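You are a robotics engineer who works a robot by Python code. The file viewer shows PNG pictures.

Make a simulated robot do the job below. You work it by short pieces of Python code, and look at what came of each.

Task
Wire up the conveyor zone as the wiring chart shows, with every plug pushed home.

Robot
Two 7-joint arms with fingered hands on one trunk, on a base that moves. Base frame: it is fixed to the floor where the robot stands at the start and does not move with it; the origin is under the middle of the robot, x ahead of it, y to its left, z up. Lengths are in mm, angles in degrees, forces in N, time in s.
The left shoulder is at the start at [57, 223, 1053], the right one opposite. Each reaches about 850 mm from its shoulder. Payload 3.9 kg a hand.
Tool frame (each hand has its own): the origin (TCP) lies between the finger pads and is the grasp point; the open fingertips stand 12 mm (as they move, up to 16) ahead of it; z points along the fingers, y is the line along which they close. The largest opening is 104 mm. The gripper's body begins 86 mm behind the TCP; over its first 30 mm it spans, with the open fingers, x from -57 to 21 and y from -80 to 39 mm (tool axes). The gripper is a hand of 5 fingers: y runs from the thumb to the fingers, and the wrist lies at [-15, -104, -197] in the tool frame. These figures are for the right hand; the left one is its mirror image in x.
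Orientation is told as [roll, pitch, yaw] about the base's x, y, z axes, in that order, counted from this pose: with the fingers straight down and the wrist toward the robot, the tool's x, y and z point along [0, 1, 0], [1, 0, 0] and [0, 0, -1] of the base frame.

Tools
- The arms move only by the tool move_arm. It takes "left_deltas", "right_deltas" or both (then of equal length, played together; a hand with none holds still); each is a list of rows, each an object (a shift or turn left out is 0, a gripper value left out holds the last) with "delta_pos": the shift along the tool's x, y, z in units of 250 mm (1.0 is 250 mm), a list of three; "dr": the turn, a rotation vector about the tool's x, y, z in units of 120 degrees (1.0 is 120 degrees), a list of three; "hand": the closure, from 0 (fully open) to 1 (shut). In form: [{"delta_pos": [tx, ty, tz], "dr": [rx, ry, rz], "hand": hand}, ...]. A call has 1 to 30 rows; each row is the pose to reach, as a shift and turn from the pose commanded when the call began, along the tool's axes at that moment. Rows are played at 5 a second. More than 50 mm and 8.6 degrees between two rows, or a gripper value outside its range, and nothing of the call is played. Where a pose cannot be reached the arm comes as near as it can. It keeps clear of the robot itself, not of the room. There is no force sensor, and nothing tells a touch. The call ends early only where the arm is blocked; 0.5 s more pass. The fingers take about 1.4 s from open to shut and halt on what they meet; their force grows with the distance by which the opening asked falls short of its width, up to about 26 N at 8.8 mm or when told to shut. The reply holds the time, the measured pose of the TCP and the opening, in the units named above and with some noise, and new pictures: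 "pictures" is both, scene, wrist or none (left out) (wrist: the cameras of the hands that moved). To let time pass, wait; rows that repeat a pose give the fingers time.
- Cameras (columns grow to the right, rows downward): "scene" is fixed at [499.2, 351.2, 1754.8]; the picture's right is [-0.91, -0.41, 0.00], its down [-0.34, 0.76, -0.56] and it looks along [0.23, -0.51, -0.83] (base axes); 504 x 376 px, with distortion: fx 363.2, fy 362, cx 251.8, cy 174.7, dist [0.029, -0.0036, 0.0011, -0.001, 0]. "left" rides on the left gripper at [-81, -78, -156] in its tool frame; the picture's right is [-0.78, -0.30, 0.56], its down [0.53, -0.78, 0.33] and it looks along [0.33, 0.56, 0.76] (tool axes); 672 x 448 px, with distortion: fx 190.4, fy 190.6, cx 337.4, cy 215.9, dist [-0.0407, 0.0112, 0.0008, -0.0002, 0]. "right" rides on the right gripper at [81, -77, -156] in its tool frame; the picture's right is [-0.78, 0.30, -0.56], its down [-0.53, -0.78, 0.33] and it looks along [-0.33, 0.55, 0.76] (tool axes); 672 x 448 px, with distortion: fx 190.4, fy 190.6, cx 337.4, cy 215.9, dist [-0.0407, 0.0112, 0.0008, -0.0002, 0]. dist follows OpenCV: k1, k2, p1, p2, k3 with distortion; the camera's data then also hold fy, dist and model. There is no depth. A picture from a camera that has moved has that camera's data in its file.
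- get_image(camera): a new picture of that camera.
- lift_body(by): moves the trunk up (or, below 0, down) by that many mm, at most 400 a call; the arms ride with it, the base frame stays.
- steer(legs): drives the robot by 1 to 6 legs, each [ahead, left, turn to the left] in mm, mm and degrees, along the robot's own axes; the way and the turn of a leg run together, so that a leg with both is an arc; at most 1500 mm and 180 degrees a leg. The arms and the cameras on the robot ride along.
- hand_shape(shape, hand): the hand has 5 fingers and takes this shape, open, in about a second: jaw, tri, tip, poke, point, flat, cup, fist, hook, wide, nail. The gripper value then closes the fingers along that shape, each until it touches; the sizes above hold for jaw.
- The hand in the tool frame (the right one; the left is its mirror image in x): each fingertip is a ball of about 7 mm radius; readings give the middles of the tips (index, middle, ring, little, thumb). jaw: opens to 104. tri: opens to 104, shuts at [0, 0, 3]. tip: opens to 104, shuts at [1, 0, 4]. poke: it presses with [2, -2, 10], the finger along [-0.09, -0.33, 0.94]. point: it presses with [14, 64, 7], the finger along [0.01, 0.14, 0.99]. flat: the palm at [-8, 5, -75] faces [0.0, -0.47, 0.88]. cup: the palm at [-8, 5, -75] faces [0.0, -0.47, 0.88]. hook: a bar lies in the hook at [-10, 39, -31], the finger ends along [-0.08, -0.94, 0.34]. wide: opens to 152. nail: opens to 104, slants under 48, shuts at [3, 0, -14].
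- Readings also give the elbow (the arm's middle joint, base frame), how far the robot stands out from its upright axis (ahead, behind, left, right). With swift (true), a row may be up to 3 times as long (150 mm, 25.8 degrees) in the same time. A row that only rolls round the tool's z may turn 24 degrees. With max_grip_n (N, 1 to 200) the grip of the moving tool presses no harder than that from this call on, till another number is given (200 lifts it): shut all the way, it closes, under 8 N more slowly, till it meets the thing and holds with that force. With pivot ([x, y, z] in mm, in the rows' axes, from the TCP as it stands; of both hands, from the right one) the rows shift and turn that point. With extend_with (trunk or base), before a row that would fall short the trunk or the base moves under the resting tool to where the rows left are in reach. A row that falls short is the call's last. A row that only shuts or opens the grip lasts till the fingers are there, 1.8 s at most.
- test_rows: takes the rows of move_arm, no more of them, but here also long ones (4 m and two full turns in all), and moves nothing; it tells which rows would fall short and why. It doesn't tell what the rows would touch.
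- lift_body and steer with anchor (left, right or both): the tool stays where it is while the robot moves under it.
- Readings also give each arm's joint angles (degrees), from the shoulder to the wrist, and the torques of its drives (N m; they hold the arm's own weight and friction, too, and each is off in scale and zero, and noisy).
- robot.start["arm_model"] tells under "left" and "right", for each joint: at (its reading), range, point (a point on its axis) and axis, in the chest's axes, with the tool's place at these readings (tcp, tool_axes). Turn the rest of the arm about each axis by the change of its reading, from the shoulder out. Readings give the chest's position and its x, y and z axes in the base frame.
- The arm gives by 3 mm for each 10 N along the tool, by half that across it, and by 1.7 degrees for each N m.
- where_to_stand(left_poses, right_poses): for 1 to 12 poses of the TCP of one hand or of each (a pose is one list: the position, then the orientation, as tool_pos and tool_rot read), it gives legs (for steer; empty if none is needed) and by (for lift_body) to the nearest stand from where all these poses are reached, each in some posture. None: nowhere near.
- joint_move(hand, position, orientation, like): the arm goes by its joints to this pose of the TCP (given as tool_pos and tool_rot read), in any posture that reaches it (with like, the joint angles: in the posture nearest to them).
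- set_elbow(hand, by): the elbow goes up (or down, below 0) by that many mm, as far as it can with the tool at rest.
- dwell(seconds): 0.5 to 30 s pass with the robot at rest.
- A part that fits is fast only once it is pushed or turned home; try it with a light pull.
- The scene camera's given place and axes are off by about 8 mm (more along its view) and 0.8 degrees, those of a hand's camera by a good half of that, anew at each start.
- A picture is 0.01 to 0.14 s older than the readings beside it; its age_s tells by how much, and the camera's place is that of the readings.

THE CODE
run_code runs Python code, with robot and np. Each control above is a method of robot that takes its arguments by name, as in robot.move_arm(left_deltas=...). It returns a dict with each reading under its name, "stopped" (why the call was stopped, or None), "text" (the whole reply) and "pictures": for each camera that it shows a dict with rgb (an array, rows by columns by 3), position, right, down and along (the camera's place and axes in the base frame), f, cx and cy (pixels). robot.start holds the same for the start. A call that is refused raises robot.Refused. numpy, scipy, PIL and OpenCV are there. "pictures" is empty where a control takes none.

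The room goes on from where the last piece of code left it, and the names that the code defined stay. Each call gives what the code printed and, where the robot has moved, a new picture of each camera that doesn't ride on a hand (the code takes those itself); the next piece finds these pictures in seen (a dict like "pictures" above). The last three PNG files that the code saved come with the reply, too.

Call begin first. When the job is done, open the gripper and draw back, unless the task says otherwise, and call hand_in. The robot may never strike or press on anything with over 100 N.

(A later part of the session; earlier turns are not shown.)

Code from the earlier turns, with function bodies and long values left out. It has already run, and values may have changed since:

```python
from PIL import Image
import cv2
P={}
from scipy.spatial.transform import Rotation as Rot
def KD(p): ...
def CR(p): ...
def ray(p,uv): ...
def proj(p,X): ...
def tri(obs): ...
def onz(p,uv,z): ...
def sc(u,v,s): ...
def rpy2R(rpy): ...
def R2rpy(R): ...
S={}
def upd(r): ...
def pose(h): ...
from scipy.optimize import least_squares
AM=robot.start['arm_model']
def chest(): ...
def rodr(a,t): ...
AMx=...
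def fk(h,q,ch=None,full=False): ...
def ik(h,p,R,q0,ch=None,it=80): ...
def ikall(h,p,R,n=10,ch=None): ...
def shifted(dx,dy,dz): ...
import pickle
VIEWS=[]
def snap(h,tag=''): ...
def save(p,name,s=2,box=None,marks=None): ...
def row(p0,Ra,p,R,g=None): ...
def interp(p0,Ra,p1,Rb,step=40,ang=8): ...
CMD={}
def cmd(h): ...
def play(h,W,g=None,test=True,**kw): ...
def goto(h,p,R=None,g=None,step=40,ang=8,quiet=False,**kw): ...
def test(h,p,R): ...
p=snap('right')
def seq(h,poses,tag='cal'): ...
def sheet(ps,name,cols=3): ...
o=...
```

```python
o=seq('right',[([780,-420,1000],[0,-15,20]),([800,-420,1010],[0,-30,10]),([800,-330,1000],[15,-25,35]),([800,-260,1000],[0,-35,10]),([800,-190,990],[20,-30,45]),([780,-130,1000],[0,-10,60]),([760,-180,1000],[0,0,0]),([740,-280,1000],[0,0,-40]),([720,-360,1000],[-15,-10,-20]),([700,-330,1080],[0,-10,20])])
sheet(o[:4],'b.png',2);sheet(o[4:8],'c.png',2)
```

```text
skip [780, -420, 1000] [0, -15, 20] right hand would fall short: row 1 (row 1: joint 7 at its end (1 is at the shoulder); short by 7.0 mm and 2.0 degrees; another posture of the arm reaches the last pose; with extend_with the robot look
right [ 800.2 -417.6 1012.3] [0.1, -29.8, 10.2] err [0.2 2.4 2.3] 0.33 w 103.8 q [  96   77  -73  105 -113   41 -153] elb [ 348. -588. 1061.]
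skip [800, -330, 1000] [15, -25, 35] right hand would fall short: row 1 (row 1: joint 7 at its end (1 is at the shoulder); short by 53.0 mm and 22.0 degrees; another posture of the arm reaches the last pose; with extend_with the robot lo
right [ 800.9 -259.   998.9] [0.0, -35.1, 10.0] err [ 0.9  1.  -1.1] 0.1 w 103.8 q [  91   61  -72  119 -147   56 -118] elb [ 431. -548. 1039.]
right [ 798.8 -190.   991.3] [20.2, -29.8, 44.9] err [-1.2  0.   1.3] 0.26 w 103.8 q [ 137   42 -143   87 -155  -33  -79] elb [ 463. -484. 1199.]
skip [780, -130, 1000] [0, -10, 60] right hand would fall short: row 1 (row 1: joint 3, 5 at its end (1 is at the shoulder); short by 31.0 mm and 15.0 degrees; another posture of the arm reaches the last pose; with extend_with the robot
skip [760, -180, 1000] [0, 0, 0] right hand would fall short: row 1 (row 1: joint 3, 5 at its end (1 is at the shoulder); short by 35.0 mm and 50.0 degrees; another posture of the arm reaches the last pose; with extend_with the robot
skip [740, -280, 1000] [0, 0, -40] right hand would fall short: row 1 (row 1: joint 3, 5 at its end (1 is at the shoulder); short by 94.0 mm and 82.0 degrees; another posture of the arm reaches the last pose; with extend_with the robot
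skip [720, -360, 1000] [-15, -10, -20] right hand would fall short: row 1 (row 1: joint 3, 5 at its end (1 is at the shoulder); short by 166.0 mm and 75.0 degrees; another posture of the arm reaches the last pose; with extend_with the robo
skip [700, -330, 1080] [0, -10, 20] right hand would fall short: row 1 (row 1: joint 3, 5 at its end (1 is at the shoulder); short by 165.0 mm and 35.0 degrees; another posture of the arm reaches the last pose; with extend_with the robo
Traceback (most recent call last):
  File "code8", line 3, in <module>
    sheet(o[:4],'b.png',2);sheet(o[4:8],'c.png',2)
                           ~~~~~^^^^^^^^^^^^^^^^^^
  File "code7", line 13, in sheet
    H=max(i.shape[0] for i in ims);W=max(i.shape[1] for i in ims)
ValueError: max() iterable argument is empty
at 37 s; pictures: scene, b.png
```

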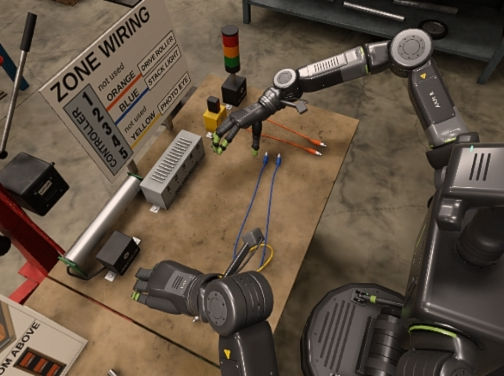

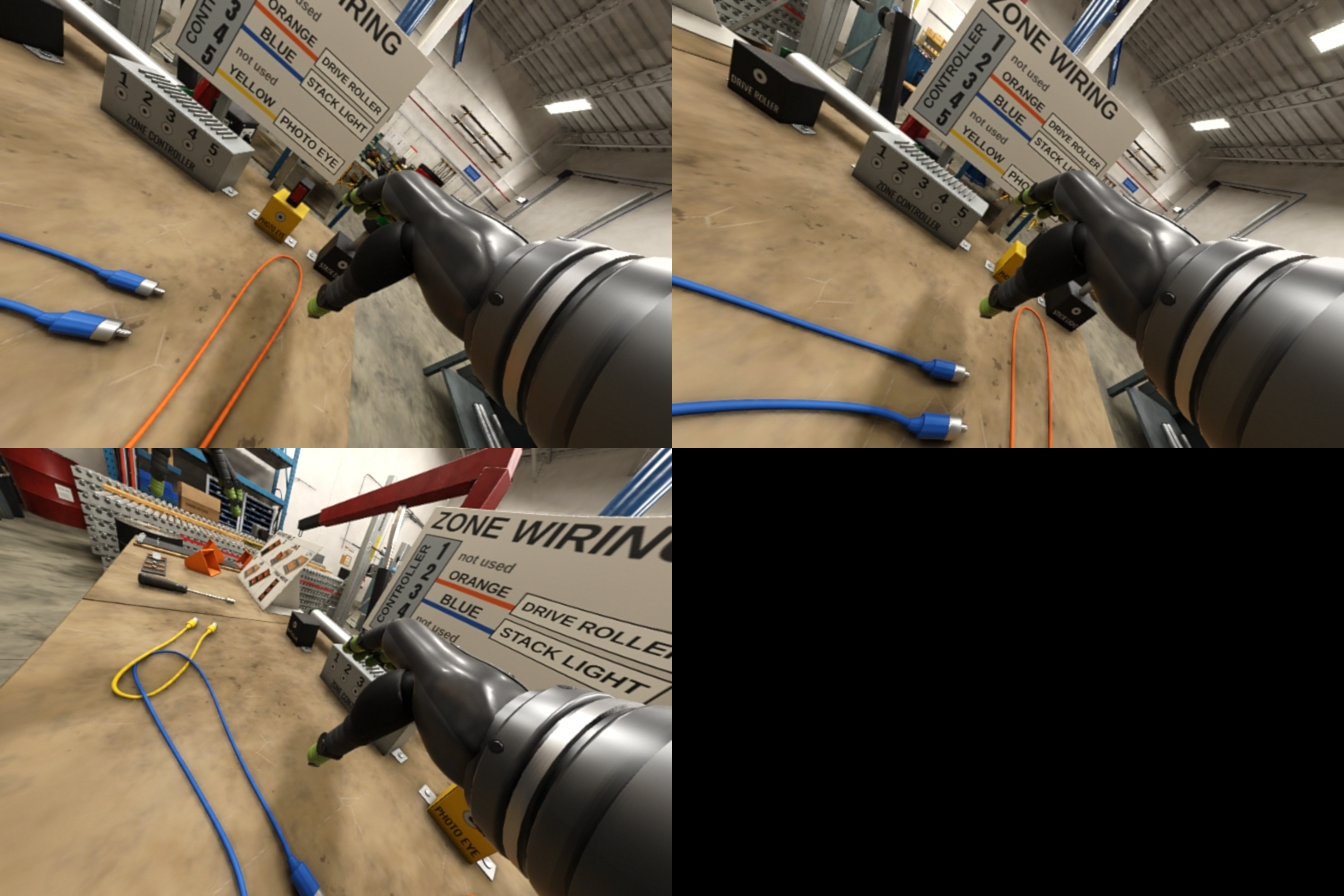

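```python
def jm(h,p,o,like=None):
    if np.ndim(o)==2: o=R2rpy(o)
    kw={} if like is None else {'like':[float(x) for x in like]}
    r=upd(robot.joint_move(hand=h,position=[float(x) for x in p],orientation=[float(x) for x in o],**kw))
    CMD.pop(h,None)
    print('jm',h,S[h+'_tool_pos'],S[h+'_tool_rot'],'q',np.round(S[h+'_joint angles']).astype(int),'elb',S[h+'_elbow'])
    return r
print(test('right',[760,-230,1080],[20,-30,45]))
goto('right',[760,-230,1080])
for s in ikall('right',[740,-280,1090],rpy2R([0,-10,0])): print(s[0],s[3])
jm('right',[740,-280,1090],[0,-10,0],[105,46,-93,117,-121,78,-105])
o=[snap('right','cal')]
o+=seq('right',[([760,-180,1000],[0,0,0]),([780,-130,1000],[0,-15,-25]),([740,-280,1000],[0,0,-40]),([800,-330,1000],[0,0,-75]),([720,-360,1000],[-15,-10,-20]),([820,-400,1000],[-10,-30,-25]),([700,-330,1080],[0,-10,0])])
sheet(o[:4],'b.png',2);sheet(o[4:8],'c.png',2)
```

```text
right hand would fall short: row 1 (row 1: joint 3, 5 at its end (1 is at the shoulder); short by 18.0 mm and 0.0 degrees; another posture of the arm reaches the last pose; with extend_with the robot looks for a place from which the rows are in reach)
right fingertips at the last pose, as now bent (base frame): [[790.0, -188.0, 1109.0], [805.0, -196.0, 1104.0], [818.0, -208.0, 1102.0], [826.0, -228.0, 1112.0], [723.0, -264.0, 1050.0]]
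right [ 768.3 -223.2 1065.1] [20.3, -30.0, 45.2] err [  8.3   6.8 -14.9] 0.44 w 103.8 q [ 150   46 -148   90 -163  -39  -68] elb [ 414. -504. 1225.]
[ 118.28   53.14  -74.47  107.29 -107.67   87.99 -127.74] 27.008318871940673
[-29.84 128.7   63.97 107.27  85.51 -67.38  56.33] 18.304187282237734
[ -24.03  130.86   56.01  107.28  -91.54   62.78 -123.37] 16.142069831696517
jm right [739.7, -280.0, 1089.9] [-0.1, -10.2, -0.3] q [ 125   54  -82  108 -105   85 -126] elb [446.6, -525.7, 1147.9]
right [ 759.  -179.  1000.1] [-0.1, 0.3, 0.2] err [-1.   1.   0.1] 0.37 w 103.8 q [ 117   38  -86  102 -107   85 -116] elb [ 515. -458. 1135.]
right [ 779.9 -129.7 1001.7] [0.0, -14.7, -24.8] err [-0.1  0.3  1.7] 0.36 w 103.8 q [ 119   21  -93  100 -123  101  -82] elb [ 554. -372. 1156.]
right [ 740.9 -280.6  999.4] [0.0, 0.5, -39.6] err [ 0.9 -0.6 -0.6] 0.64 w 103.8 q [ 119   43  -91  104 -109  104  -86] elb [ 492. -481. 1148.]
right [ 799.4 -327.5  999.3] [-0.3, 0.3, -74.6] err [-0.6  2.5 -0.7] 0.58 w 103.8 q [ 128   30 -112   76  -98  105  -69] elb [ 518. -421. 1194.]
right [ 720.8 -360.3  998.6] [-15.1, -9.8, -19.4] err [ 0.8 -0.3 -1.4] 0.62 w 103.8 q [ 138   53 -116  116 -116   90 -105] elb [ 424. -522. 1184.]
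right [ 820.3 -399.6  998.1] [-10.1, -29.8, -24.4] err [ 0.3  0.4 -1.9] 0.59 w 103.9 q [ 130   51 -120  107 -142   80  -93] elb [ 446. -518. 1168.]
right [ 700.5 -330.4 1079.7] [0.2, -9.7, 0.3] err [ 0.5 -0.4 -0.3] 0.49 w 103.9 q [ 146   65 -108  115  -97   74 -129] elb [ 367. -560. 1176.]
at 56 s; pictures: scene, b.png, c.png
```

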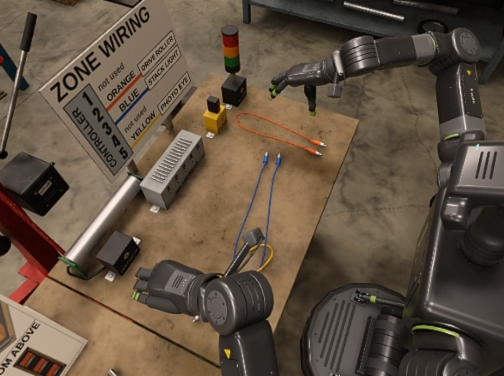

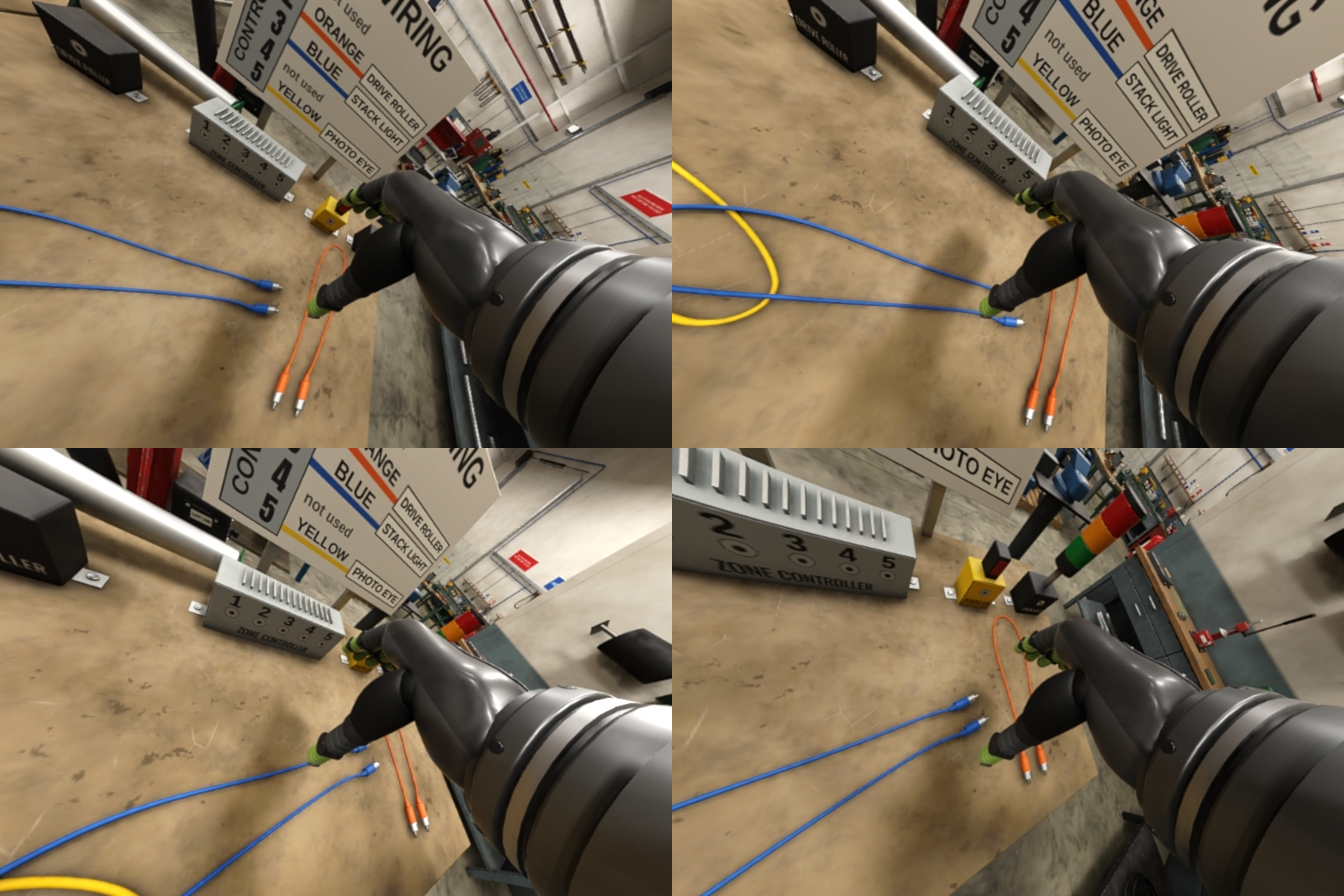

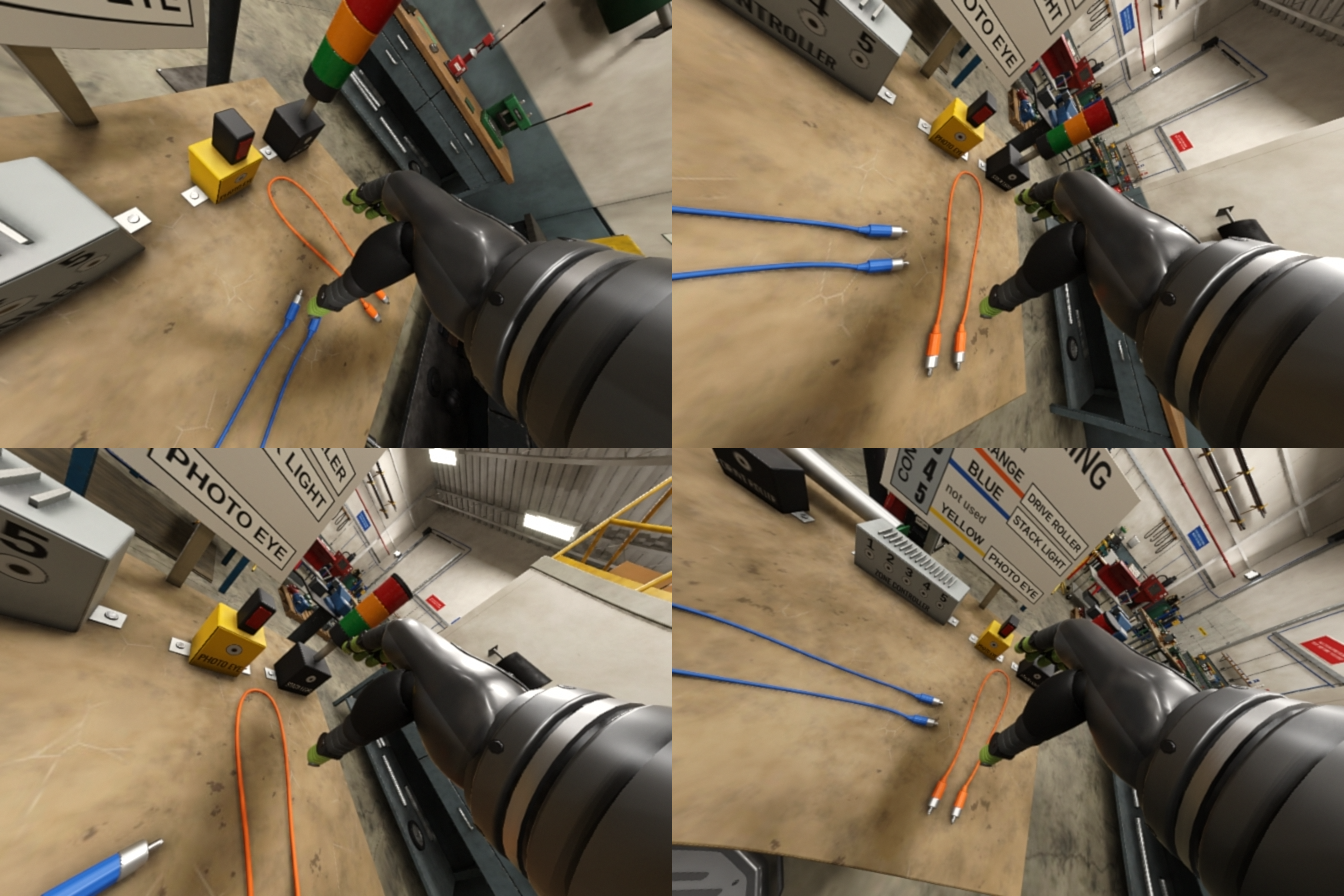

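```python
pickle.dump(VIEWS,open('views.pkl','wb'))
MASK={}
for h in ['left','right']:
    A=np.array([cv2.cvtColor(v['rgb'],cv2.COLOR_RGB2GRAY) for v in VIEWS if v['cam']==h]).astype(float)
    m=np.full((448,672),255,np.uint8)
    poly={'left':[(0,275),(90,255),(160,245),(260,172),(295,172),(340,195),(340,225),(320,240),(376,300),(372,326),(330,318),(275,295),(230,350),(185,448),(0,448)],'right':[(672,250),(560,232),(525,235),(420,166),(385,168),(338,192),(338,215),(370,226),(300,298),(305,324),(345,318),(412,282),(465,345),(490,448),(672,448)]}[h]
    cv2.fillPoly(m,[np.array(poly)],0); MASK[h]=cv2.erode(m,np.ones((7,7)))
sift=cv2.SIFT_create(contrastThreshold=0.012)
def feats(v):
    if 'kp' in v: return
    g=cv2.cvtColor(v['rgb'],cv2.COLOR_RGB2GRAY)
    k,d=sift.detectAndCompute(g,MASK[v['cam']])
    d=np.sqrt(d/d.sum(1,keepdims=True))
    v['kp']=np.array([a.pt for a in k])-0.25; v['de']=d.astype(np.float32); v['ks']=np.array([a.size for a in k])
    K,D=KD(v); n=cv2.undistortPointsIter(v['kp'][:,None],K,D,None,None,(3,100,1e-9))[:,0]
    n=np.c_[n,np.ones(len(n))]; v['n']=n/np.linalg.norm(n,axis=1,keepdims=True)
HV=[v for v in VIEWS if v['cam']!='scene']
for v in HV: feats(v)
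M=[]
for i,a in enumerate(HV):
    for j,b in enumerate(HV[:i]):
        s=a['de']@b['de'].T; 
        da=a['n']@CR(a).T; db=b['n']@CR(b).T; t=b['position']-a['position']
        best=s.argmax(1); ss=np.partition(s,-2,1)[:,-2:]; dist=np.sqrt(np.maximum(2-2*ss,1e-9))
        ok=(dist[:,1]<0.8*dist[:,0])&(s.argmax(0)[best]==np.arange(len(best)))
        ia=np.where(ok)[0]; ib=best[ia]
        na=np.cross(t,da[ia]); nb=np.cross(t,db[ib])
        e=np.einsum('ij,ij->i',na,db[ib])/np.sqrt((na**2).sum(1)+(nb**2).sum(1))
        g=np.abs(e)<0.03
        for x,y in zip(ia[g],ib[g]): M.append((i,x,j,y))
M=np.array(M); print(len(M),len(HV))
for h in ['left','right']:
    for v in [v for v in HV if v['cam']==h][:3]: print(h,v['tR'].T@(v['position']-v['tp']),Rot.from_matrix(v['tR'].T@CR(v)).as_rotvec(degrees=True))
I,J=M[:,0],M[:,2]
NA=np.array([HV[m[0]]['n'][m[1]] for m in M]);NB=np.array([HV[m[2]]['n'][m[3]] for m in M])
C0=np.array([v['position'] for v in HV]);RC0=np.array([CR(v) for v in HV]);hid=np.array([v['cam']=='right' for v in HV]).astype(int)
def cams(x):
    he=x[:12].reshape(2,6)[hid]
    if len(x)>12: he=he+x[12:].reshape(-1,6)
    return C0+np.einsum('nij,nj->ni',RC0,he[:,:3]),RC0@Rot.from_rotvec(he[:,3:],degrees=True).as_matrix()
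def epi(x):
    C,RC=cams(x); da=np.einsum('nij,nj->ni',RC[I],NA);db=np.einsum('nij,nj->ni',RC[J],NB);t=C[J]-C[I]
    na=np.cross(t,da);nb=np.cross(t,db)
    return 190*np.einsum('ij,ij->i',na,db)/np.sqrt((na**2).sum(1)+(nb**2).sum(1))
s=least_squares(epi,np.zeros(12),loss='cauchy',f_scale=0.4); x12=s.x
print(s.x.reshape(2,6),np.median(np.abs(epi(np.zeros(12)))),np.median(np.abs(s.fun)))
f2=lambda x:np.r_[epi(x),(x[12:].reshape(-1,6)/[1,1,1,.15,.15,.15]).ravel()*0.4]
s=least_squares(f2,np.r_[x12,np.zeros(6*len(HV))],loss='cauchy',f_scale=0.4,max_nfev=30)
print(s.x[:12].reshape(2,6),np.median(np.abs(epi(s.x))));print(s.x[12:].reshape(-1,6))
```

```text
19841 23
left [ -82.03  -76.8  -157.54] [ -38.69  -38.21 -143.62]
left [ -81.42  -76.2  -157.64] [ -38.66  -38.39 -143.57]
left [ -80.24  -75.3  -156.77] [ -38.78  -38.31 -143.64]
right [  80.44  -77.64 -156.06] [-38.48  38.29 143.59]
right [  80.73  -78.74 -154.66] [-38.58  38.35 143.53]
right [  80.1   -77.73 -155.81] [-38.83  38.65 143.53]
[[-1.09  1.75 -1.53 -0.35  0.13  0.41]
 [-2.76  5.58 -1.43 -0.1   0.19 -0.  ]] 0.3370914357970615 0.23186281292080846
[[-0.33  1.1  -1.47 -0.38  0.23  0.38]
 [-1.2   5.33 -0.46 -0.11  0.1  -0.04]] 0.10842077299500257
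[[ 0.4   0.    0.7   0.06  0.03 -0.05]
 [ 0.29 -0.42  0.1   0.05  0.03  0.04]
 [ 1.01 -0.5  -0.49  0.04 -0.03  0.07]
 [ 0.07 -0.35  0.23 -0.04  0.03 -0.05]
 [ 0.81  0.14 -0.98  0.01 -0.01 -0.01]
 [ 0.45 -1.45 -0.3  -0.05 -0.07  0.03]
 [-1.39  0.56 -0.22  0.14  0.   -0.11]
 [-0.73 -0.11  0.31 -0.03 -0.04  0.03]
 [ 0.45 -0.15  0.8  -0.05  0.07 -0.02]
 [-0.84  0.44 -0.45  0.08  0.01  0.01]
 [ 0.25  0.33  0.14 -0.06 -0.01  0.07]
 [-0.6  -0.2  -0.26  0.02 -0.02  0.06]
 [ 0.01 -0.01 -0.17 -0.09 -0.08 -0.02]
 [-0.71  0.02  0.4  -0.02 -0.06  0.06]
 [ 0.26 -0.42 -0.18  0.05  0.06 -0.09]
 [-0.17  0.72  0.53 -0.    0.01 -0.05]
 [-0.26  0.41  0.32  0.02 -0.03 -0.  ]
 [-0.11 -0.21 -1.   -0.05  0.05  0.03]
 [-0.77 -0.03  0.08  0.08 -0.09  0.13]
 [-0.22  0.06 -0.45 -0.    0.01 -0.07]
 [ 0.13 -0.37  0.63 -0.01 -0.03 -0.  ]
 [ 0.92  0.99  0.14 -0.14  0.08 -0.06]
 [ 0.04  0.31 -0.22  0.02  0.05 -0.01]]
at 56 s; pictures: none, as the robot has not moved
```

```python
xs=s.x.copy(); e=epi(xs); good=np.abs(e)<0.6
from scipy.sparse import coo_matrix
from scipy.sparse.csgraph import connected_components
off=np.r_[0,np.cumsum([len(v['kp']) for v in HV])]
G=coo_matrix((np.ones(good.sum()),(off[M[good,0]]+M[good,1],off[M[good,2]]+M[good,3])),shape=(off[-1],off[-1]))
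nc,lab=connected_components(G,directed=False)
vid=np.repeat(np.arange(len(HV)),np.diff(off)); ALLN=np.vstack([v['n'] for v in HV]); ALLS=np.concatenate([v['ks'] for v in HV])
C,RC=cams(xs)
tracks=[]
order=np.argsort(lab); bnd=np.r_[0,np.cumsum(np.bincount(lab))]
for k in range(nc):
    id_=order[bnd[k]:bnd[k+1]]
    if len(id_)<3 or len(set(vid[id_]))<len(id_): continue
    d=np.einsum('nij,nj->ni',RC[vid[id_]],ALLN[id_]);o_=C[vid[id_]]
    Mx=np.eye(3)-d[:,:,None]*d[:,None,:]
    X=np.linalg.solve(Mx.sum(0)+1e-9*np.eye(3),np.einsum('nij,nj->i',Mx,o_))
    u=X-o_;dist=np.linalg.norm(u,axis=1); er=np.linalg.norm(u/dist[:,None]-d,axis=1)*190
    if er.max()<1.2 and dist.max()<15000: tracks.append((X,id_))
print(len(tracks),sum(len(t[1]) for t in tracks), sum(np.linalg.norm(t[0]-[800,-100,900])<600 for t in tracks))
def skew(v):
    K=np.zeros(v.shape[:-1]+(3,3));K[...,0,1]=-v[...,2];K[...,0,2]=v[...,1];K[...,1,0]=v[...,2];K[...,1,2]=-v[...,0];K[...,2,0]=-v[...,1];K[...,2,1]=v[...,0];return K
def BA(Cp,Rp,sp=0.7,sr=0.1,it=8):
    X=np.array([t[0] for t in tracks]); ob=np.concatenate([t[1] for t in tracks]); pi=np.repeat(np.arange(len(tracks)),[len(t[1]) for t in tracks]); ci=vid[ob]
    n=len(HV); he=np.zeros((2,6)); dv=np.zeros((n,6))
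    for k in range(it):
        tot=he[hid]+dv; C=Cp+np.einsum('nij,nj->ni',Rp,tot[:,:3]); R=Rp@Rot.from_rotvec(tot[:,3:]).as_matrix()
        Xc=np.einsum('nji,nj->ni',R[ci],X[pi]-C[ci]); dist=np.linalg.norm(Xc,axis=1); u=Xc/dist[:,None]
        r=(u-ALLN[ob])*190; Pj=(np.eye(3)-u[:,:,None]*u[:,None,:])/dist[:,None,None]*190
        sig=0.12+0.02*ALLS[ob]; rn=np.linalg.norm(r,axis=1)/sig; w=1/sig**2/(1+(rn/(2 if k>2 else 20))**2)
        Jx=Pj@R[ci].transpose(0,2,1); Jc=np.concatenate([-Jx@Rp[ci],Pj@skew(Xc)],2)
        Hxx=np.zeros((len(X),3,3));np.add.at(Hxx,pi,w[:,None,None]*Jx.transpose(0,2,1)@Jx);Hxx+=1e-9*np.eye(3)
        gx=np.zeros((len(X),3));np.add.at(gx,pi,w[:,None]*np.einsum('nji,nj->ni',Jx,r))
        Hcc=np.zeros((n,6,6));np.add.at(Hcc,ci,w[:,None,None]*Jc.transpose(0,2,1)@Jc)
        gc=np.zeros((n,6));np.add.at(gc,ci,w[:,None]*np.einsum('nji,nj->ni',Jc,r))
        W=np.zeros((len(X),n,6,3));W[pi,ci]=w[:,None,None]*Jc.transpose(0,2,1)@Jx;W=W.reshape(len(X),n*6,3)
        Hi=np.linalg.inv(Hxx);WH=W@Hi
        from scipy.linalg import block_diag
        Sm=block_diag(*Hcc)-WH.transpose(1,0,2).reshape(n*6,-1)@W.transpose(1,0,2).reshape(n*6,-1).T; g=gc.ravel()-np.einsum('pij,pj->i',WH,gx)
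        T=np.hstack([np.kron(np.eye(2)[hid],np.eye(6)),np.eye(n*6)])
        pr=np.r_[np.tile([1/25]*3+[1/np.radians(.6)**2]*3,2),np.tile([1/sp**2]*3+[1/np.radians(sr)**2]*3,n)]
        H=T.T@Sm@T+np.diag(pr); st=-np.linalg.solve(H,T.T@g+pr*np.r_[he.ravel(),dv.ravel()])
        he+=st[:12].reshape(2,6);dv+=st[12:].reshape(n,6); dc=T@st
        X=X-np.einsum('pij,pj->pi',Hi,gx+np.einsum('pij,i->pj',W,dc))
    sd=np.sqrt(np.diag(np.linalg.inv(H))[:12]).reshape(2,6)
    U=np.array([1,1,1,57.3,57.3,57.3])
    print('res',np.median(np.linalg.norm(r,axis=1)),'\nhe',he*U,'\nsd',sd*U,'\nrms dv',np.sqrt((dv**2).mean(0))*U)
    return he,dv,C,R,X
b1=BA(C0,RC0)
MT={};MR={}
for h in ['left','right']:
    vs=[v for v in HV if v['cam']==h]
    MT[h]=np.mean([v['tR'].T@(v['position']-v['tp']) for v in vs],0);MR[h]=Rot.from_matrix([v['tR'].T@CR(v) for v in vs]).mean().as_matrix()
    print(h,MT[h],np.std([v['tR'].T@(v['position']-v['tp']) for v in vs],0))
C1=np.array([v['tp']+v['tR']@MT[v['cam']] for v in HV]);RC1=np.array([v['tR']@MR[v['cam']] for v in HV])
b2=BA(C1,RC1)
```

```text
1870 8512 1295
res 0.13409427508305555 
he [[-0.45  1.26 -1.3  -0.32  0.24  0.36]
 [-1.29  5.24 -0.53 -0.13  0.14 -0.04]] 
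sd [[0.58 0.46 0.5  0.06 0.05 0.05]
 [0.47 0.45 0.46 0.05 0.05 0.05]] 
rms dv [0.64 0.52 0.46 0.06 0.05 0.05]
left [ -81.33  -76.06 -156.79] [0.8  0.46 0.98]
right [  80.76  -77.65 -155.98] [0.61 0.78 0.89]
res 0.13409931266182046 
he [[ 1.08  2.26 -0.86 -0.36  0.2   0.29]
 [-2.13  6.34  0.23 -0.07  0.1  -0.09]] 
sd [[0.58 0.46 0.5  0.06 0.05 0.05]
 [0.48 0.45 0.46 0.05 0.05 0.05]] 
rms dv [0.43 0.5  0.51 0.06 0.07 0.06]
at 56 s; pictures: none, as the robot has not moved
```

```python
he1,he2=b1[0],b2[0]
def prior(v):
    k=int(v['cam']=='right'); h=v['cam']
    if 'raw' not in v: v['raw']=(np.array(v['position']),CR(v))
    c,R=v['raw']; ca=c+R@he1[k,:3];Ra=R@Rot.from_rotvec(he1[k,3:]).as_matrix()
    c=v['tp']+v['tR']@MT[h];R=v['tR']@MR[h]; cb=c+R@he2[k,:3];Rb=R@Rot.from_rotvec(he2[k,3:]).as_matrix()
    return (ca+cb)/2,Rot.from_matrix([Ra,Rb]).mean().as_matrix()
def setcam(v,c,R): v['position']=c;v['right'],v['down'],v['along']=R.T
PR=[prior(v) for v in HV]
b3=BA(np.array([p[0] for p in PR]),np.array([p[1] for p in PR]),0.5,0.07)
for v,c,R in zip(HV,b3[2],b3[3]): setcam(v,c,R)
MX=b3[4]
t=MX[(MX[:,0]>540)&(MX[:,0]<1050)&(MX[:,1]>-520)&(MX[:,1]<260)&(MX[:,2]>850)&(MX[:,2]<880)]
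print(len(t),np.percentile(t[:,2],[10,25,50,75,90]))
f=least_squares(lambda a:a[0]+a[1]*(t[:,0]-800)+a[2]*(t[:,1]+100)-t[:,2],[865,0,0],loss='cauchy',f_scale=.5); print(f.x*[1,1000,1000]); ZT=f.x[0]
def ortho(v,O,U,V,w,h,res):
    gx,gy=np.meshgrid(np.arange(w)*res,np.arange(h)*res)
    X=np.array(O,float)+gx[...,None]*np.array(U,float)+gy[...,None]*np.array(V,float)
    Xc=(X-v['position'])@CR(v); z=np.maximum(Xc[...,2],1e-3); x=Xc[...,0]/z;y=Xc[...,1]/z; r2=np.minimum(x*x+y*y,30)
    K,D=KD(v); k=1+D[0]*r2+D[1]*r2*r2
    u=K[0,0]*(x*k+2*D[2]*x*y+D[3]*(r2+2*x*x))+K[0,2]; vv=K[1,1]*(y*k+D[2]*(r2+2*y*y)+2*D[3]*x*y)+K[1,2]
    u=np.clip(u,-10,1000).astype(np.float32);vv=np.clip(vv,-10,1000).astype(np.float32)
    im=cv2.remap(v['rgb'],u,vv,cv2.INTER_CUBIC)
    m=cv2.remap(MASK[v['cam']] if v['cam'] in MASK else np.full(v['rgb'].shape[:2],255,np.uint8),u,vv,cv2.INTER_NEAREST)>0
    dist=np.linalg.norm(Xc,axis=-1); nrm=np.cross(U,V); cs=np.abs((X-v['position'])@nrm)/dist
    return im,m*(Xc[...,2]>0)*cs/dist**2
def mosaic(vs,O,U,V,w,h,res,pw=4):
    A=np.zeros((h,w,3));W=np.zeros((h,w))+1e-60
    for v in vs:
        im,ww=ortho(v,O,U,V,w,h,res); ww=(ww*1e4)**pw; A+=im*ww[...,None];W+=ww
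    return (A/W[...,None]).astype(np.uint8)
def grid(im,O,U,V,res,step,ax=(1,0)):
    im=im.copy();h,w=im.shape[:2];O=np.array(O,float)
    for dirn,a,n,vert in((U,ax[0],w,1),(V,ax[1],h,0)):
        lo,hi=sorted([O[a],O[a]+dirn[a]*n*res])
        for val in np.arange(np.ceil(lo/step)*step,hi,step):
            k=int(round((val-O[a])/dirn[a]/res)); ov=im.copy()
            cv2.line(ov,(k,0) if vert else (0,k),(k,h) if vert else (w,k),(255,255,255),1); im=cv2.addWeighted(ov,.3,im,.7,0)
            cv2.putText(im,str(int(val)),(k+2,12) if vert else (2,k-2),0,.4,(255,255,0),1)
    return im
O=[1100,320,ZT+4]
im=mosaic(HV,O,[0,-1,0],[-1,0,0],1300,860,0.7)
Image.fromarray(grid(im,O,[0,-1,0],[-1,0,0],.7,50)).save('top.png')
f=MX[(MX[:,0]>900)&(MX[:,0]<975)&(MX[:,2]>870)&(MX[:,2]<950)]; print(f[np.argsort(f[:,1])].round(1).tolist())
```

```text
res 0.134052952152714 
he [[ 0.04  0.02 -0.02 -0.01 -0.    0.  ]
 [-0.03  0.08  0.04  0.   -0.01  0.  ]] 
sd [[0.42 0.34 0.37 0.04 0.04 0.04]
 [0.35 0.33 0.34 0.04 0.04 0.03]] 
rms dv [0.39 0.4  0.31 0.04 0.04 0.04]
565 [858.6  859.44 859.93 861.35 865.65]
[859.82   0.88  -1.  ]
[[932.3, -497.3, 908.6], [929.7, -497.2, 915.1], [929.7, -497.2, 915.1], [935.9, -496.5, 936.9], [930.3, -491.9, 905.3], [930.3, -491.9, 905.3], [929.8, -490.0, 881.1], [929.5, -489.8, 881.3], [927.5, -474.8, 892.1], [927.6, -474.4, 883.1], [931.4, -467.8, 877.6], [931.9, -465.4, 889.8], [932.7, -387.3, 874.7], [947.2, -385.6, 871.5], [945.6, -376.6, 881.0], [934.4, -375.7, 925.5], [937.7, -366.7, 941.0], [935.1, -357.3, 891.5], [943.4, -356.7, 940.8], [941.3, -356.3, 942.0], [933.7, -351.0, 880.2], [938.8, -350.1, 874.9], [931.9, -349.7, 910.2], [971.0, -341.9, 939.6], [932.7, -336.1, 880.5], [930.9, -335.7, 882.8], [937.0, -332.9, 885.7], [971.2, -332.5, 933.3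], [933.6, -329.5, 881.9], [961.8, -327.5, 932.9], [936.3, -322.4, 926.0], [936.8, -320.2, 891.7], [974.4, -317.9, 931.1], [934.6, -221.9, 941.1], [934.2, -204.8, 929.5], [935.1, -204.5, 930.3], [935.8, -204.4, 928.9], [934.8, -200.2, 930.4], [935.3, -200.0, 930.1], [935.8, -199.5, 937.2], [947.4, -189.6, 947.5], [949.9, -183.2, 876.6], [944.3, -178.9, 948.7], [936.0, -178.8, 882.1], [934.9, -178.3, 871.4], [934.7, -171.5, 906.4], [936.5, -167.5, 934.2], [936.7, -166.7, 922.9], [937.2, -163.6, 926.8], [935.3, -159.3, 925.2], [934.3, -157.6, 921.7], [947.7, -157.0, 946.6], [936.4, -154.7, 930.3], [935.4, -154.5, 930.8], [942.7, -152.4, 942.8], [936.6, -151.6, 880.6], [946.3, -145.9, 948.1], [938.3, -141.2, 889.0], [946.0, -135.0, 948.4], [936.9, -124.3, 927.7], [937.2, -123.7, 939.2], [938.1, -121.4, 938.3], [936.1, -119.0, 918.0], [940.7, -118.8, 889.7], [938.6, -115.1, 932.4], [937.5, -101.5, 880.1], [937.1, -98.0, 885.4], [938.3, -91.9, 879.0], [937.5, -91.9, 880.5], [938.1, -83.9, 936.6], [936.7, -81.6, 938.2], [938.5, -81.0, 940.9], [937.6, -80.0, 910.1], [937.5, -80.0, 910.1], [938.0, -79.3, 936.6], [936.8, -78.7, 872.4], [936.5, -78.5, 918.9], [937.7, -78.1, 894.1], [941.2, -77.9, 889.6], [938.2, -76.3, 926.5], [938.2, -76.2, 926.5], [938.3, -76.2, 939.8], [939.3, -64.6, 889.4], [938.2, -61.2, 885.2], [950.7, -60.2, 947.5], [941.3, -49.3, 887.9], [950.0, -47.1, 946.8], [938.5, -40.6, 926.9], [938.3, -40.6, 927.0], [938.4, -40.5, 927.2], [937.2, -40.1, 918.5], [938.4, -40.0, 910.0], [938.7, -39.9, 909.8], [939.3, -39.3, 940.5], [958.4, -37.9, 943.2], [938.8, -35.8, 932.3], [935.9, -33.6, 929.8], [956.5, -23.1, 949.1], [939.5, -14.7, 943.2], [940.6, 127.9, 881.8], [942.5, 129.3, 880.7], [942.7, 129.3, 880.2], [944.0, 132.1, 887.5], [941.1, 134.2, 889.8], [943.4, 149.3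, 878.5], [946.6, 150.7, 885.0], [941.9, 154.0, 907.7], [941.9, 154.0, 907.7], [943.9, 154.6, 887.7], [941.4, 157.4, 881.5], [941.7, 159.5, 882.4], [941.7, 159.5, 882.4], [944.8, 161.5, 877.8], [943.2, 164.8, 880.1], [942.6, 166.1, 911.2], [943.1, 166.2, 910.6], [931.4, 171.0, 892.4], [945.5, 173.7, 877.8], [946.5, 174.2, 876.9], [944.7, 186.1, 879.9], [944.7, 186.1, 879.9], [958.0, 210.9, 877.5]]
at 56 s; pictures: top.png
```

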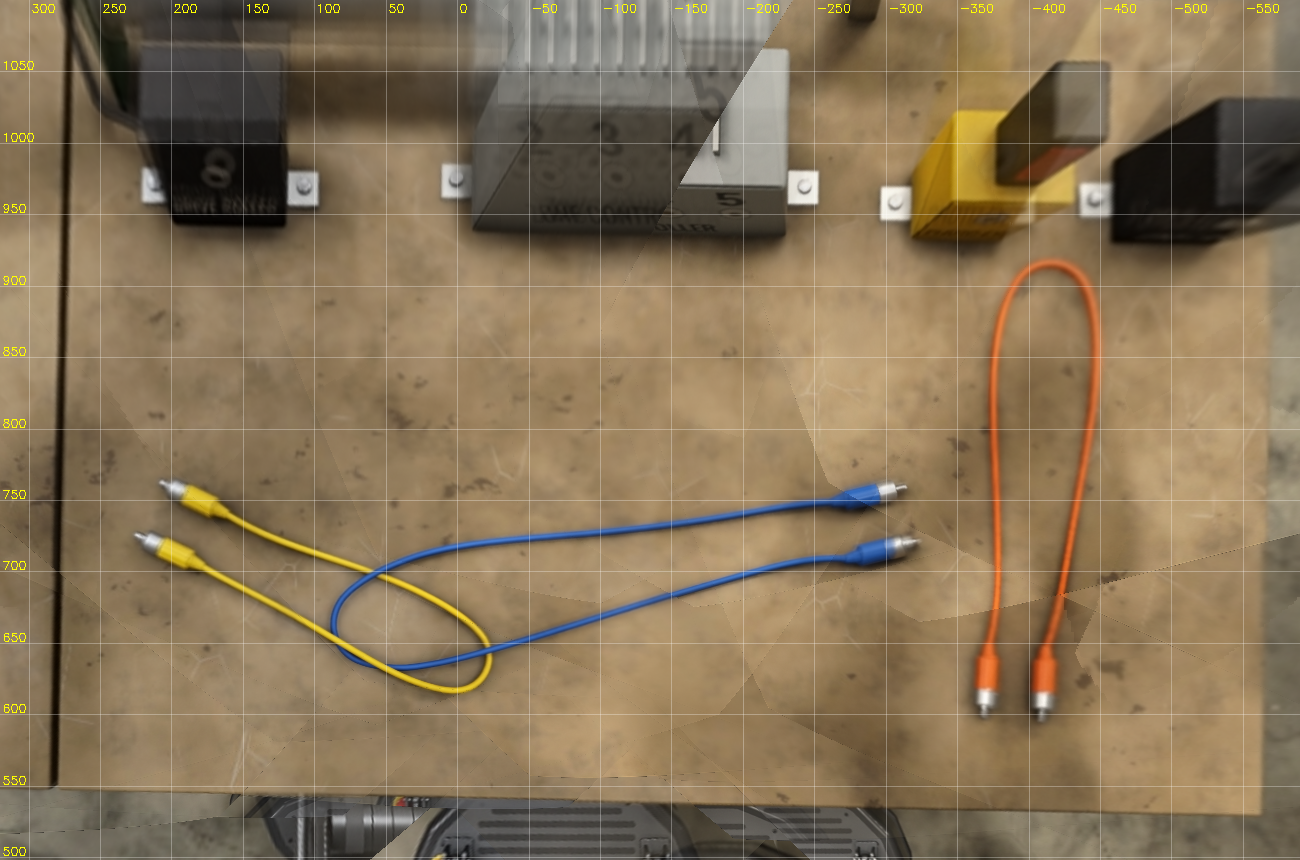

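```python
th=np.radians(-1.15); NX=np.array([np.cos(th),np.sin(th),0]); NY=np.array([-np.sin(th),np.cos(th),0]); NZ=np.array([0,0,1.])
SK={'c1':[938.3,-40,910],'c2':[937.5,-80,910],'c3':[936.7,-120,910],'c5':[935.1,-200,910],'drive':[942.3,160,910],'photo':[932.1,-350,910],'stack':[929.3,-490,910]}
SK={k:np.array(v,float) for k,v in SK.items()}
def best(X,n,nrm,vs=None):
    L=[]
    for v in (vs or HV):
        _,w=ortho(v,X,np.cross(nrm,[.3,.2,1] if abs(nrm[2])>.9 else NZ)/np.linalg.norm(np.cross(nrm,[.3,.2,1] if abs(nrm[2])>.9 else NZ)),np.cross(nrm,np.cross(nrm,[.3,.2,1] if abs(nrm[2])>.9 else NZ))/np.linalg.norm(np.cross(nrm,[.3,.2,1] if abs(nrm[2])>.9 else NZ)),1,1,1)
        u=(X-v['position']);c=u@v['along']/np.linalg.norm(u)
        L.append(w[0,0]/max(c,.1)**3)
    return [(vs or HV)[i] for i in np.argsort(L)[::-1][:n] if L[i]>0]
ims=[]
for k in ['c2','c3','c5','drive','photo','stack']:
    for v in best(SK[k],5,NX):
        im=ortho(v,SK[k]+NY*16+NZ*16,-NY,-NZ,200,200,.16)[0]; im=np.clip(im*1.4,0,255).astype(np.uint8)
        cv2.drawMarker(im,(100,100),(255,0,255),0,8); cv2.putText(im,f"{k} {v['id']}",(2,12),0,.45,(255,255,0),1); ims.append(im)
sheet(ims,'a.png',5)
ims=[]
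for X in [[755,-290,867],[716,-298,867],[622,-370,867],[752,186,867],[715,202,867]]:
    X=np.array(X,float)
    for v in best(X,3,NZ):
        z=X-v['position'];z/=np.linalg.norm(z);u=np.cross(z,NZ);u/=np.linalg.norm(u);w=np.cross(z,u)
        im=ortho(v,X-u*40-w*25,u,w,400,250,.2)[0]; cv2.putText(im,f"{v['id']}",(2,12),0,.45,(255,255,0),1); ims.append(im)
sheet(ims,'b.png',3)
```

```text
at 56 s; pictures: a.png, b.png
```

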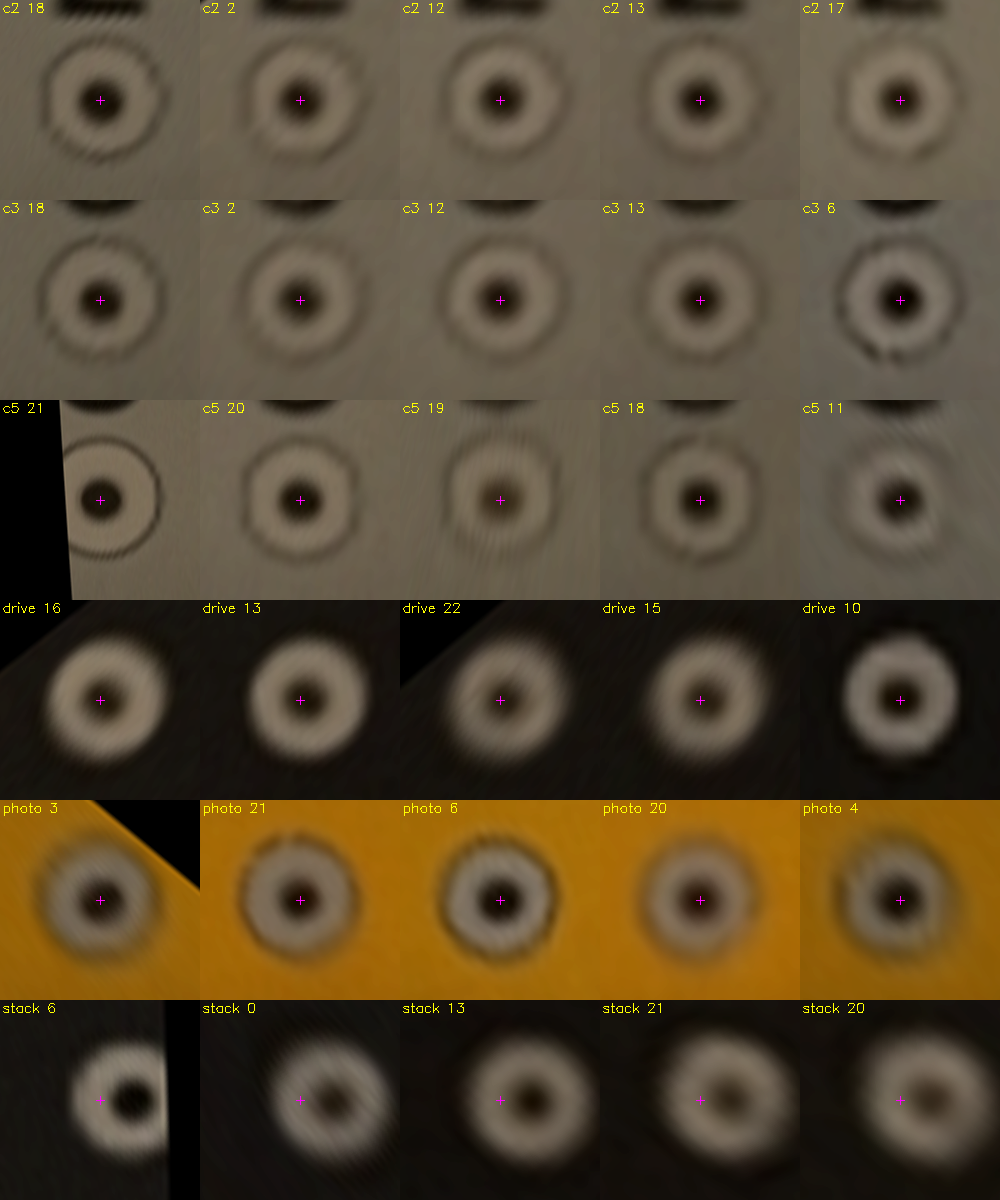

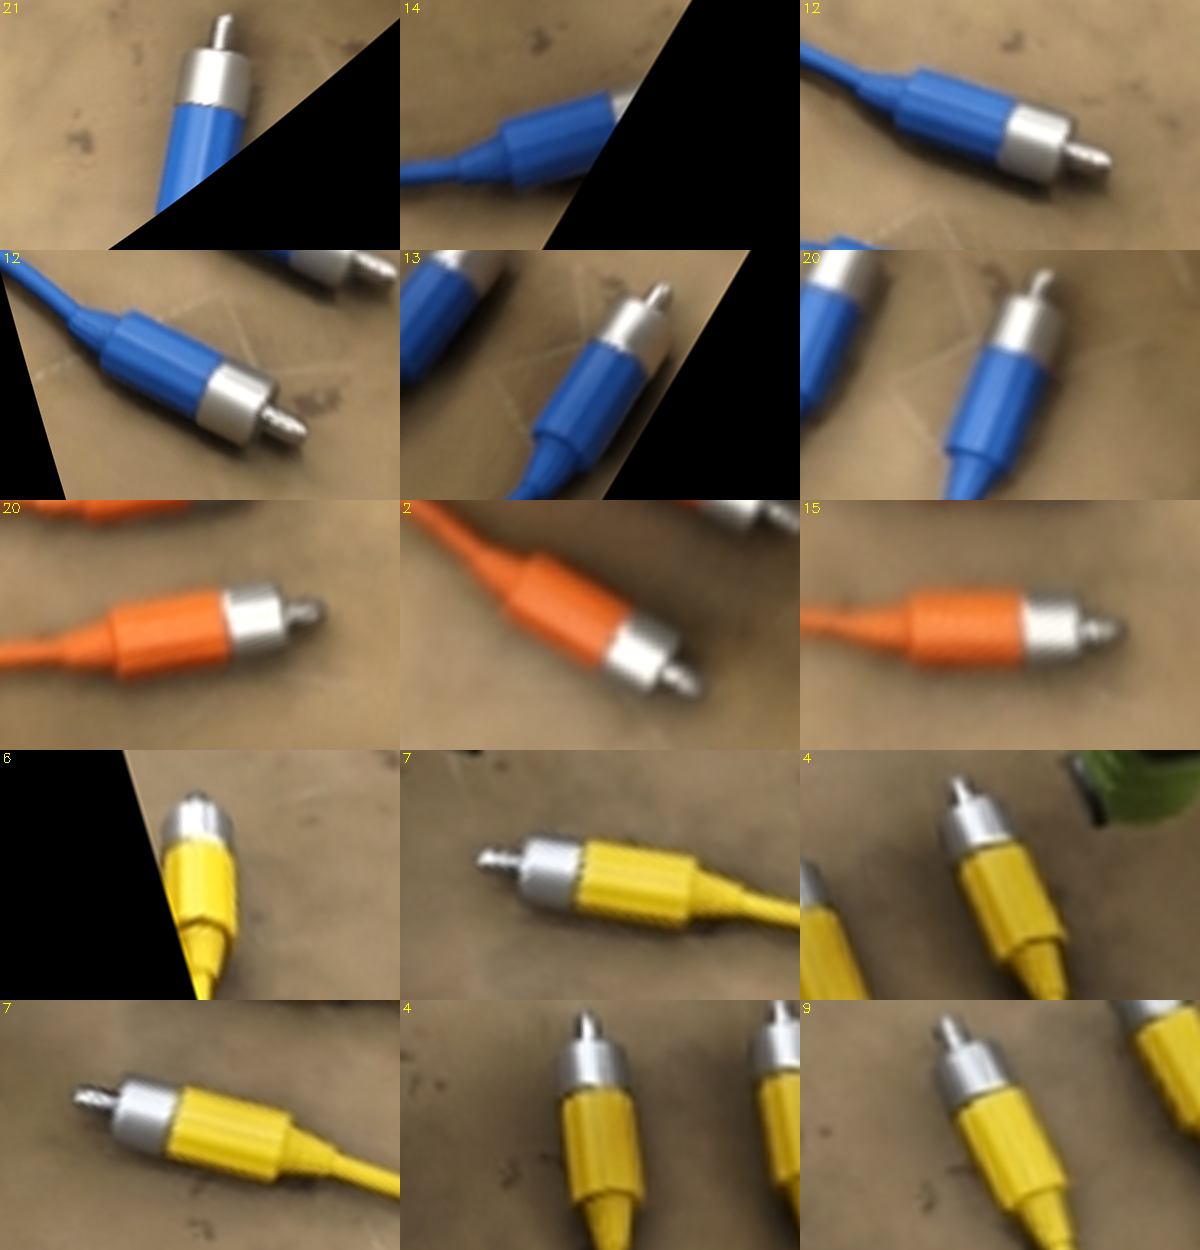

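```python
SK['stack']=np.array([929.2,-495.1,910]);SK['drive']=np.array([942.3,159.6,910.2])
V=VIEWS
def bz(im,k=1.4): return np.clip(im*k,0,255).astype(np.uint8)
ims=[]
for i in [19,18]:
    O=[1060,-495,1200]; im=ortho(V[i],O,[-1,0,0],[0,0,-1],400,720,.5)[0]; ims.append(grid(bz(im),O,[-1,0,0],[0,0,-1],.5,20,(0,2)))
for i in [19]:
    O=[1060,-350,1200]; im=ortho(V[i],O,[-1,0,0],[0,0,-1],400,720,.5)[0]; ims.append(grid(bz(im),O,[-1,0,0],[0,0,-1],.5,20,(0,2)))
sheet(ims,'a.png',3)
f=MX[(MX[:,0]>980)&(MX[:,0]<1300)&(MX[:,2]>970)&(MX[:,2]<1400)&(MX[:,1]>-350)&(MX[:,1]<100)]; print(len(f),np.percentile(f,[2,50,98],axis=0))
print(onz(P['scene'],sc(740,65,3),0),onz(P['scene'],sc(1400,140,3),150))
for h in ['left','right']:
    r=upd(robot.hand_shape(shape='tri',hand=h)); print(S[h+'_width'],S[h+'_fingertips'])
for g in [0.6,0.73,0.86,1.0,0.73]:
    r=upd(robot.move_arm(left_deltas=[{'hand':g}])); print(g,S['left_width'],S['left_fingertips'])
    if g==0.86: save(snap('left'),'b.png')
```

```text
529 [[1050.68 -340.65 1008.56]
 [1072.38 -145.54 1112.52]
 [1097.85   -0.77 1260.35]]
[ 1635.85 -2082.2      0.  ] [   25.98 -2219.98   150.  ]
102.0 [[-9.2, 57.3, 3.4], [9.8, 59.0, 3.7], [25.0, -7.2, -50.8], [37.0, -9.2, -54.8], [-0.9, -59.8, 2.1]]
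102.2 [[7.6, 58.5, 3.4], [-9.4, 59.8, 3.9], [-25.0, -8.5, -50.4], [-37.2, -8.9, -56.7], [0.3, -60.1, 2.5]]
0.6 40.5 [[-8.8, 27.3, 4.2], [7.6, 27.1, 4.0], [25.2, -7.5, -55.0], [35.0, -8.3, -61.5], [-0.2, -28.4, 2.8]]
0.73 28.7 [[-9.1, 21.1, 3.9], [9.4, 20.3, 3.9], [25.2, -7.5, -55.0], [35.0, -8.3, -61.5], [-0.6, -20.3, 2.4]]
0.86 15.5 [[-7.8, 13.6, 4.2], [9.0, 13.9, 3.7], [25.2, -7.5, -55.0], [37.4, -8.1, -62.2], [0.4, -13.6, 3.4]]
1.0 0.2 [[-10.5, 4.2, 2.0], [11.3, -2.5, 1.1], [25.5, -7.4, -58.2], [35.5, -7.9, -63.8], [-0.2, 3.3, 0.1]]
0.73 26.5 [[-9.3, 20.3, 4.3], [8.0, 20.9, 3.2], [24.8, -6.6, -56.2], [35.9, -8.4, -60.9], [-0.2, -22.0, 3.8]]
at 65 s; pictures: scene, a.png, b.png
```

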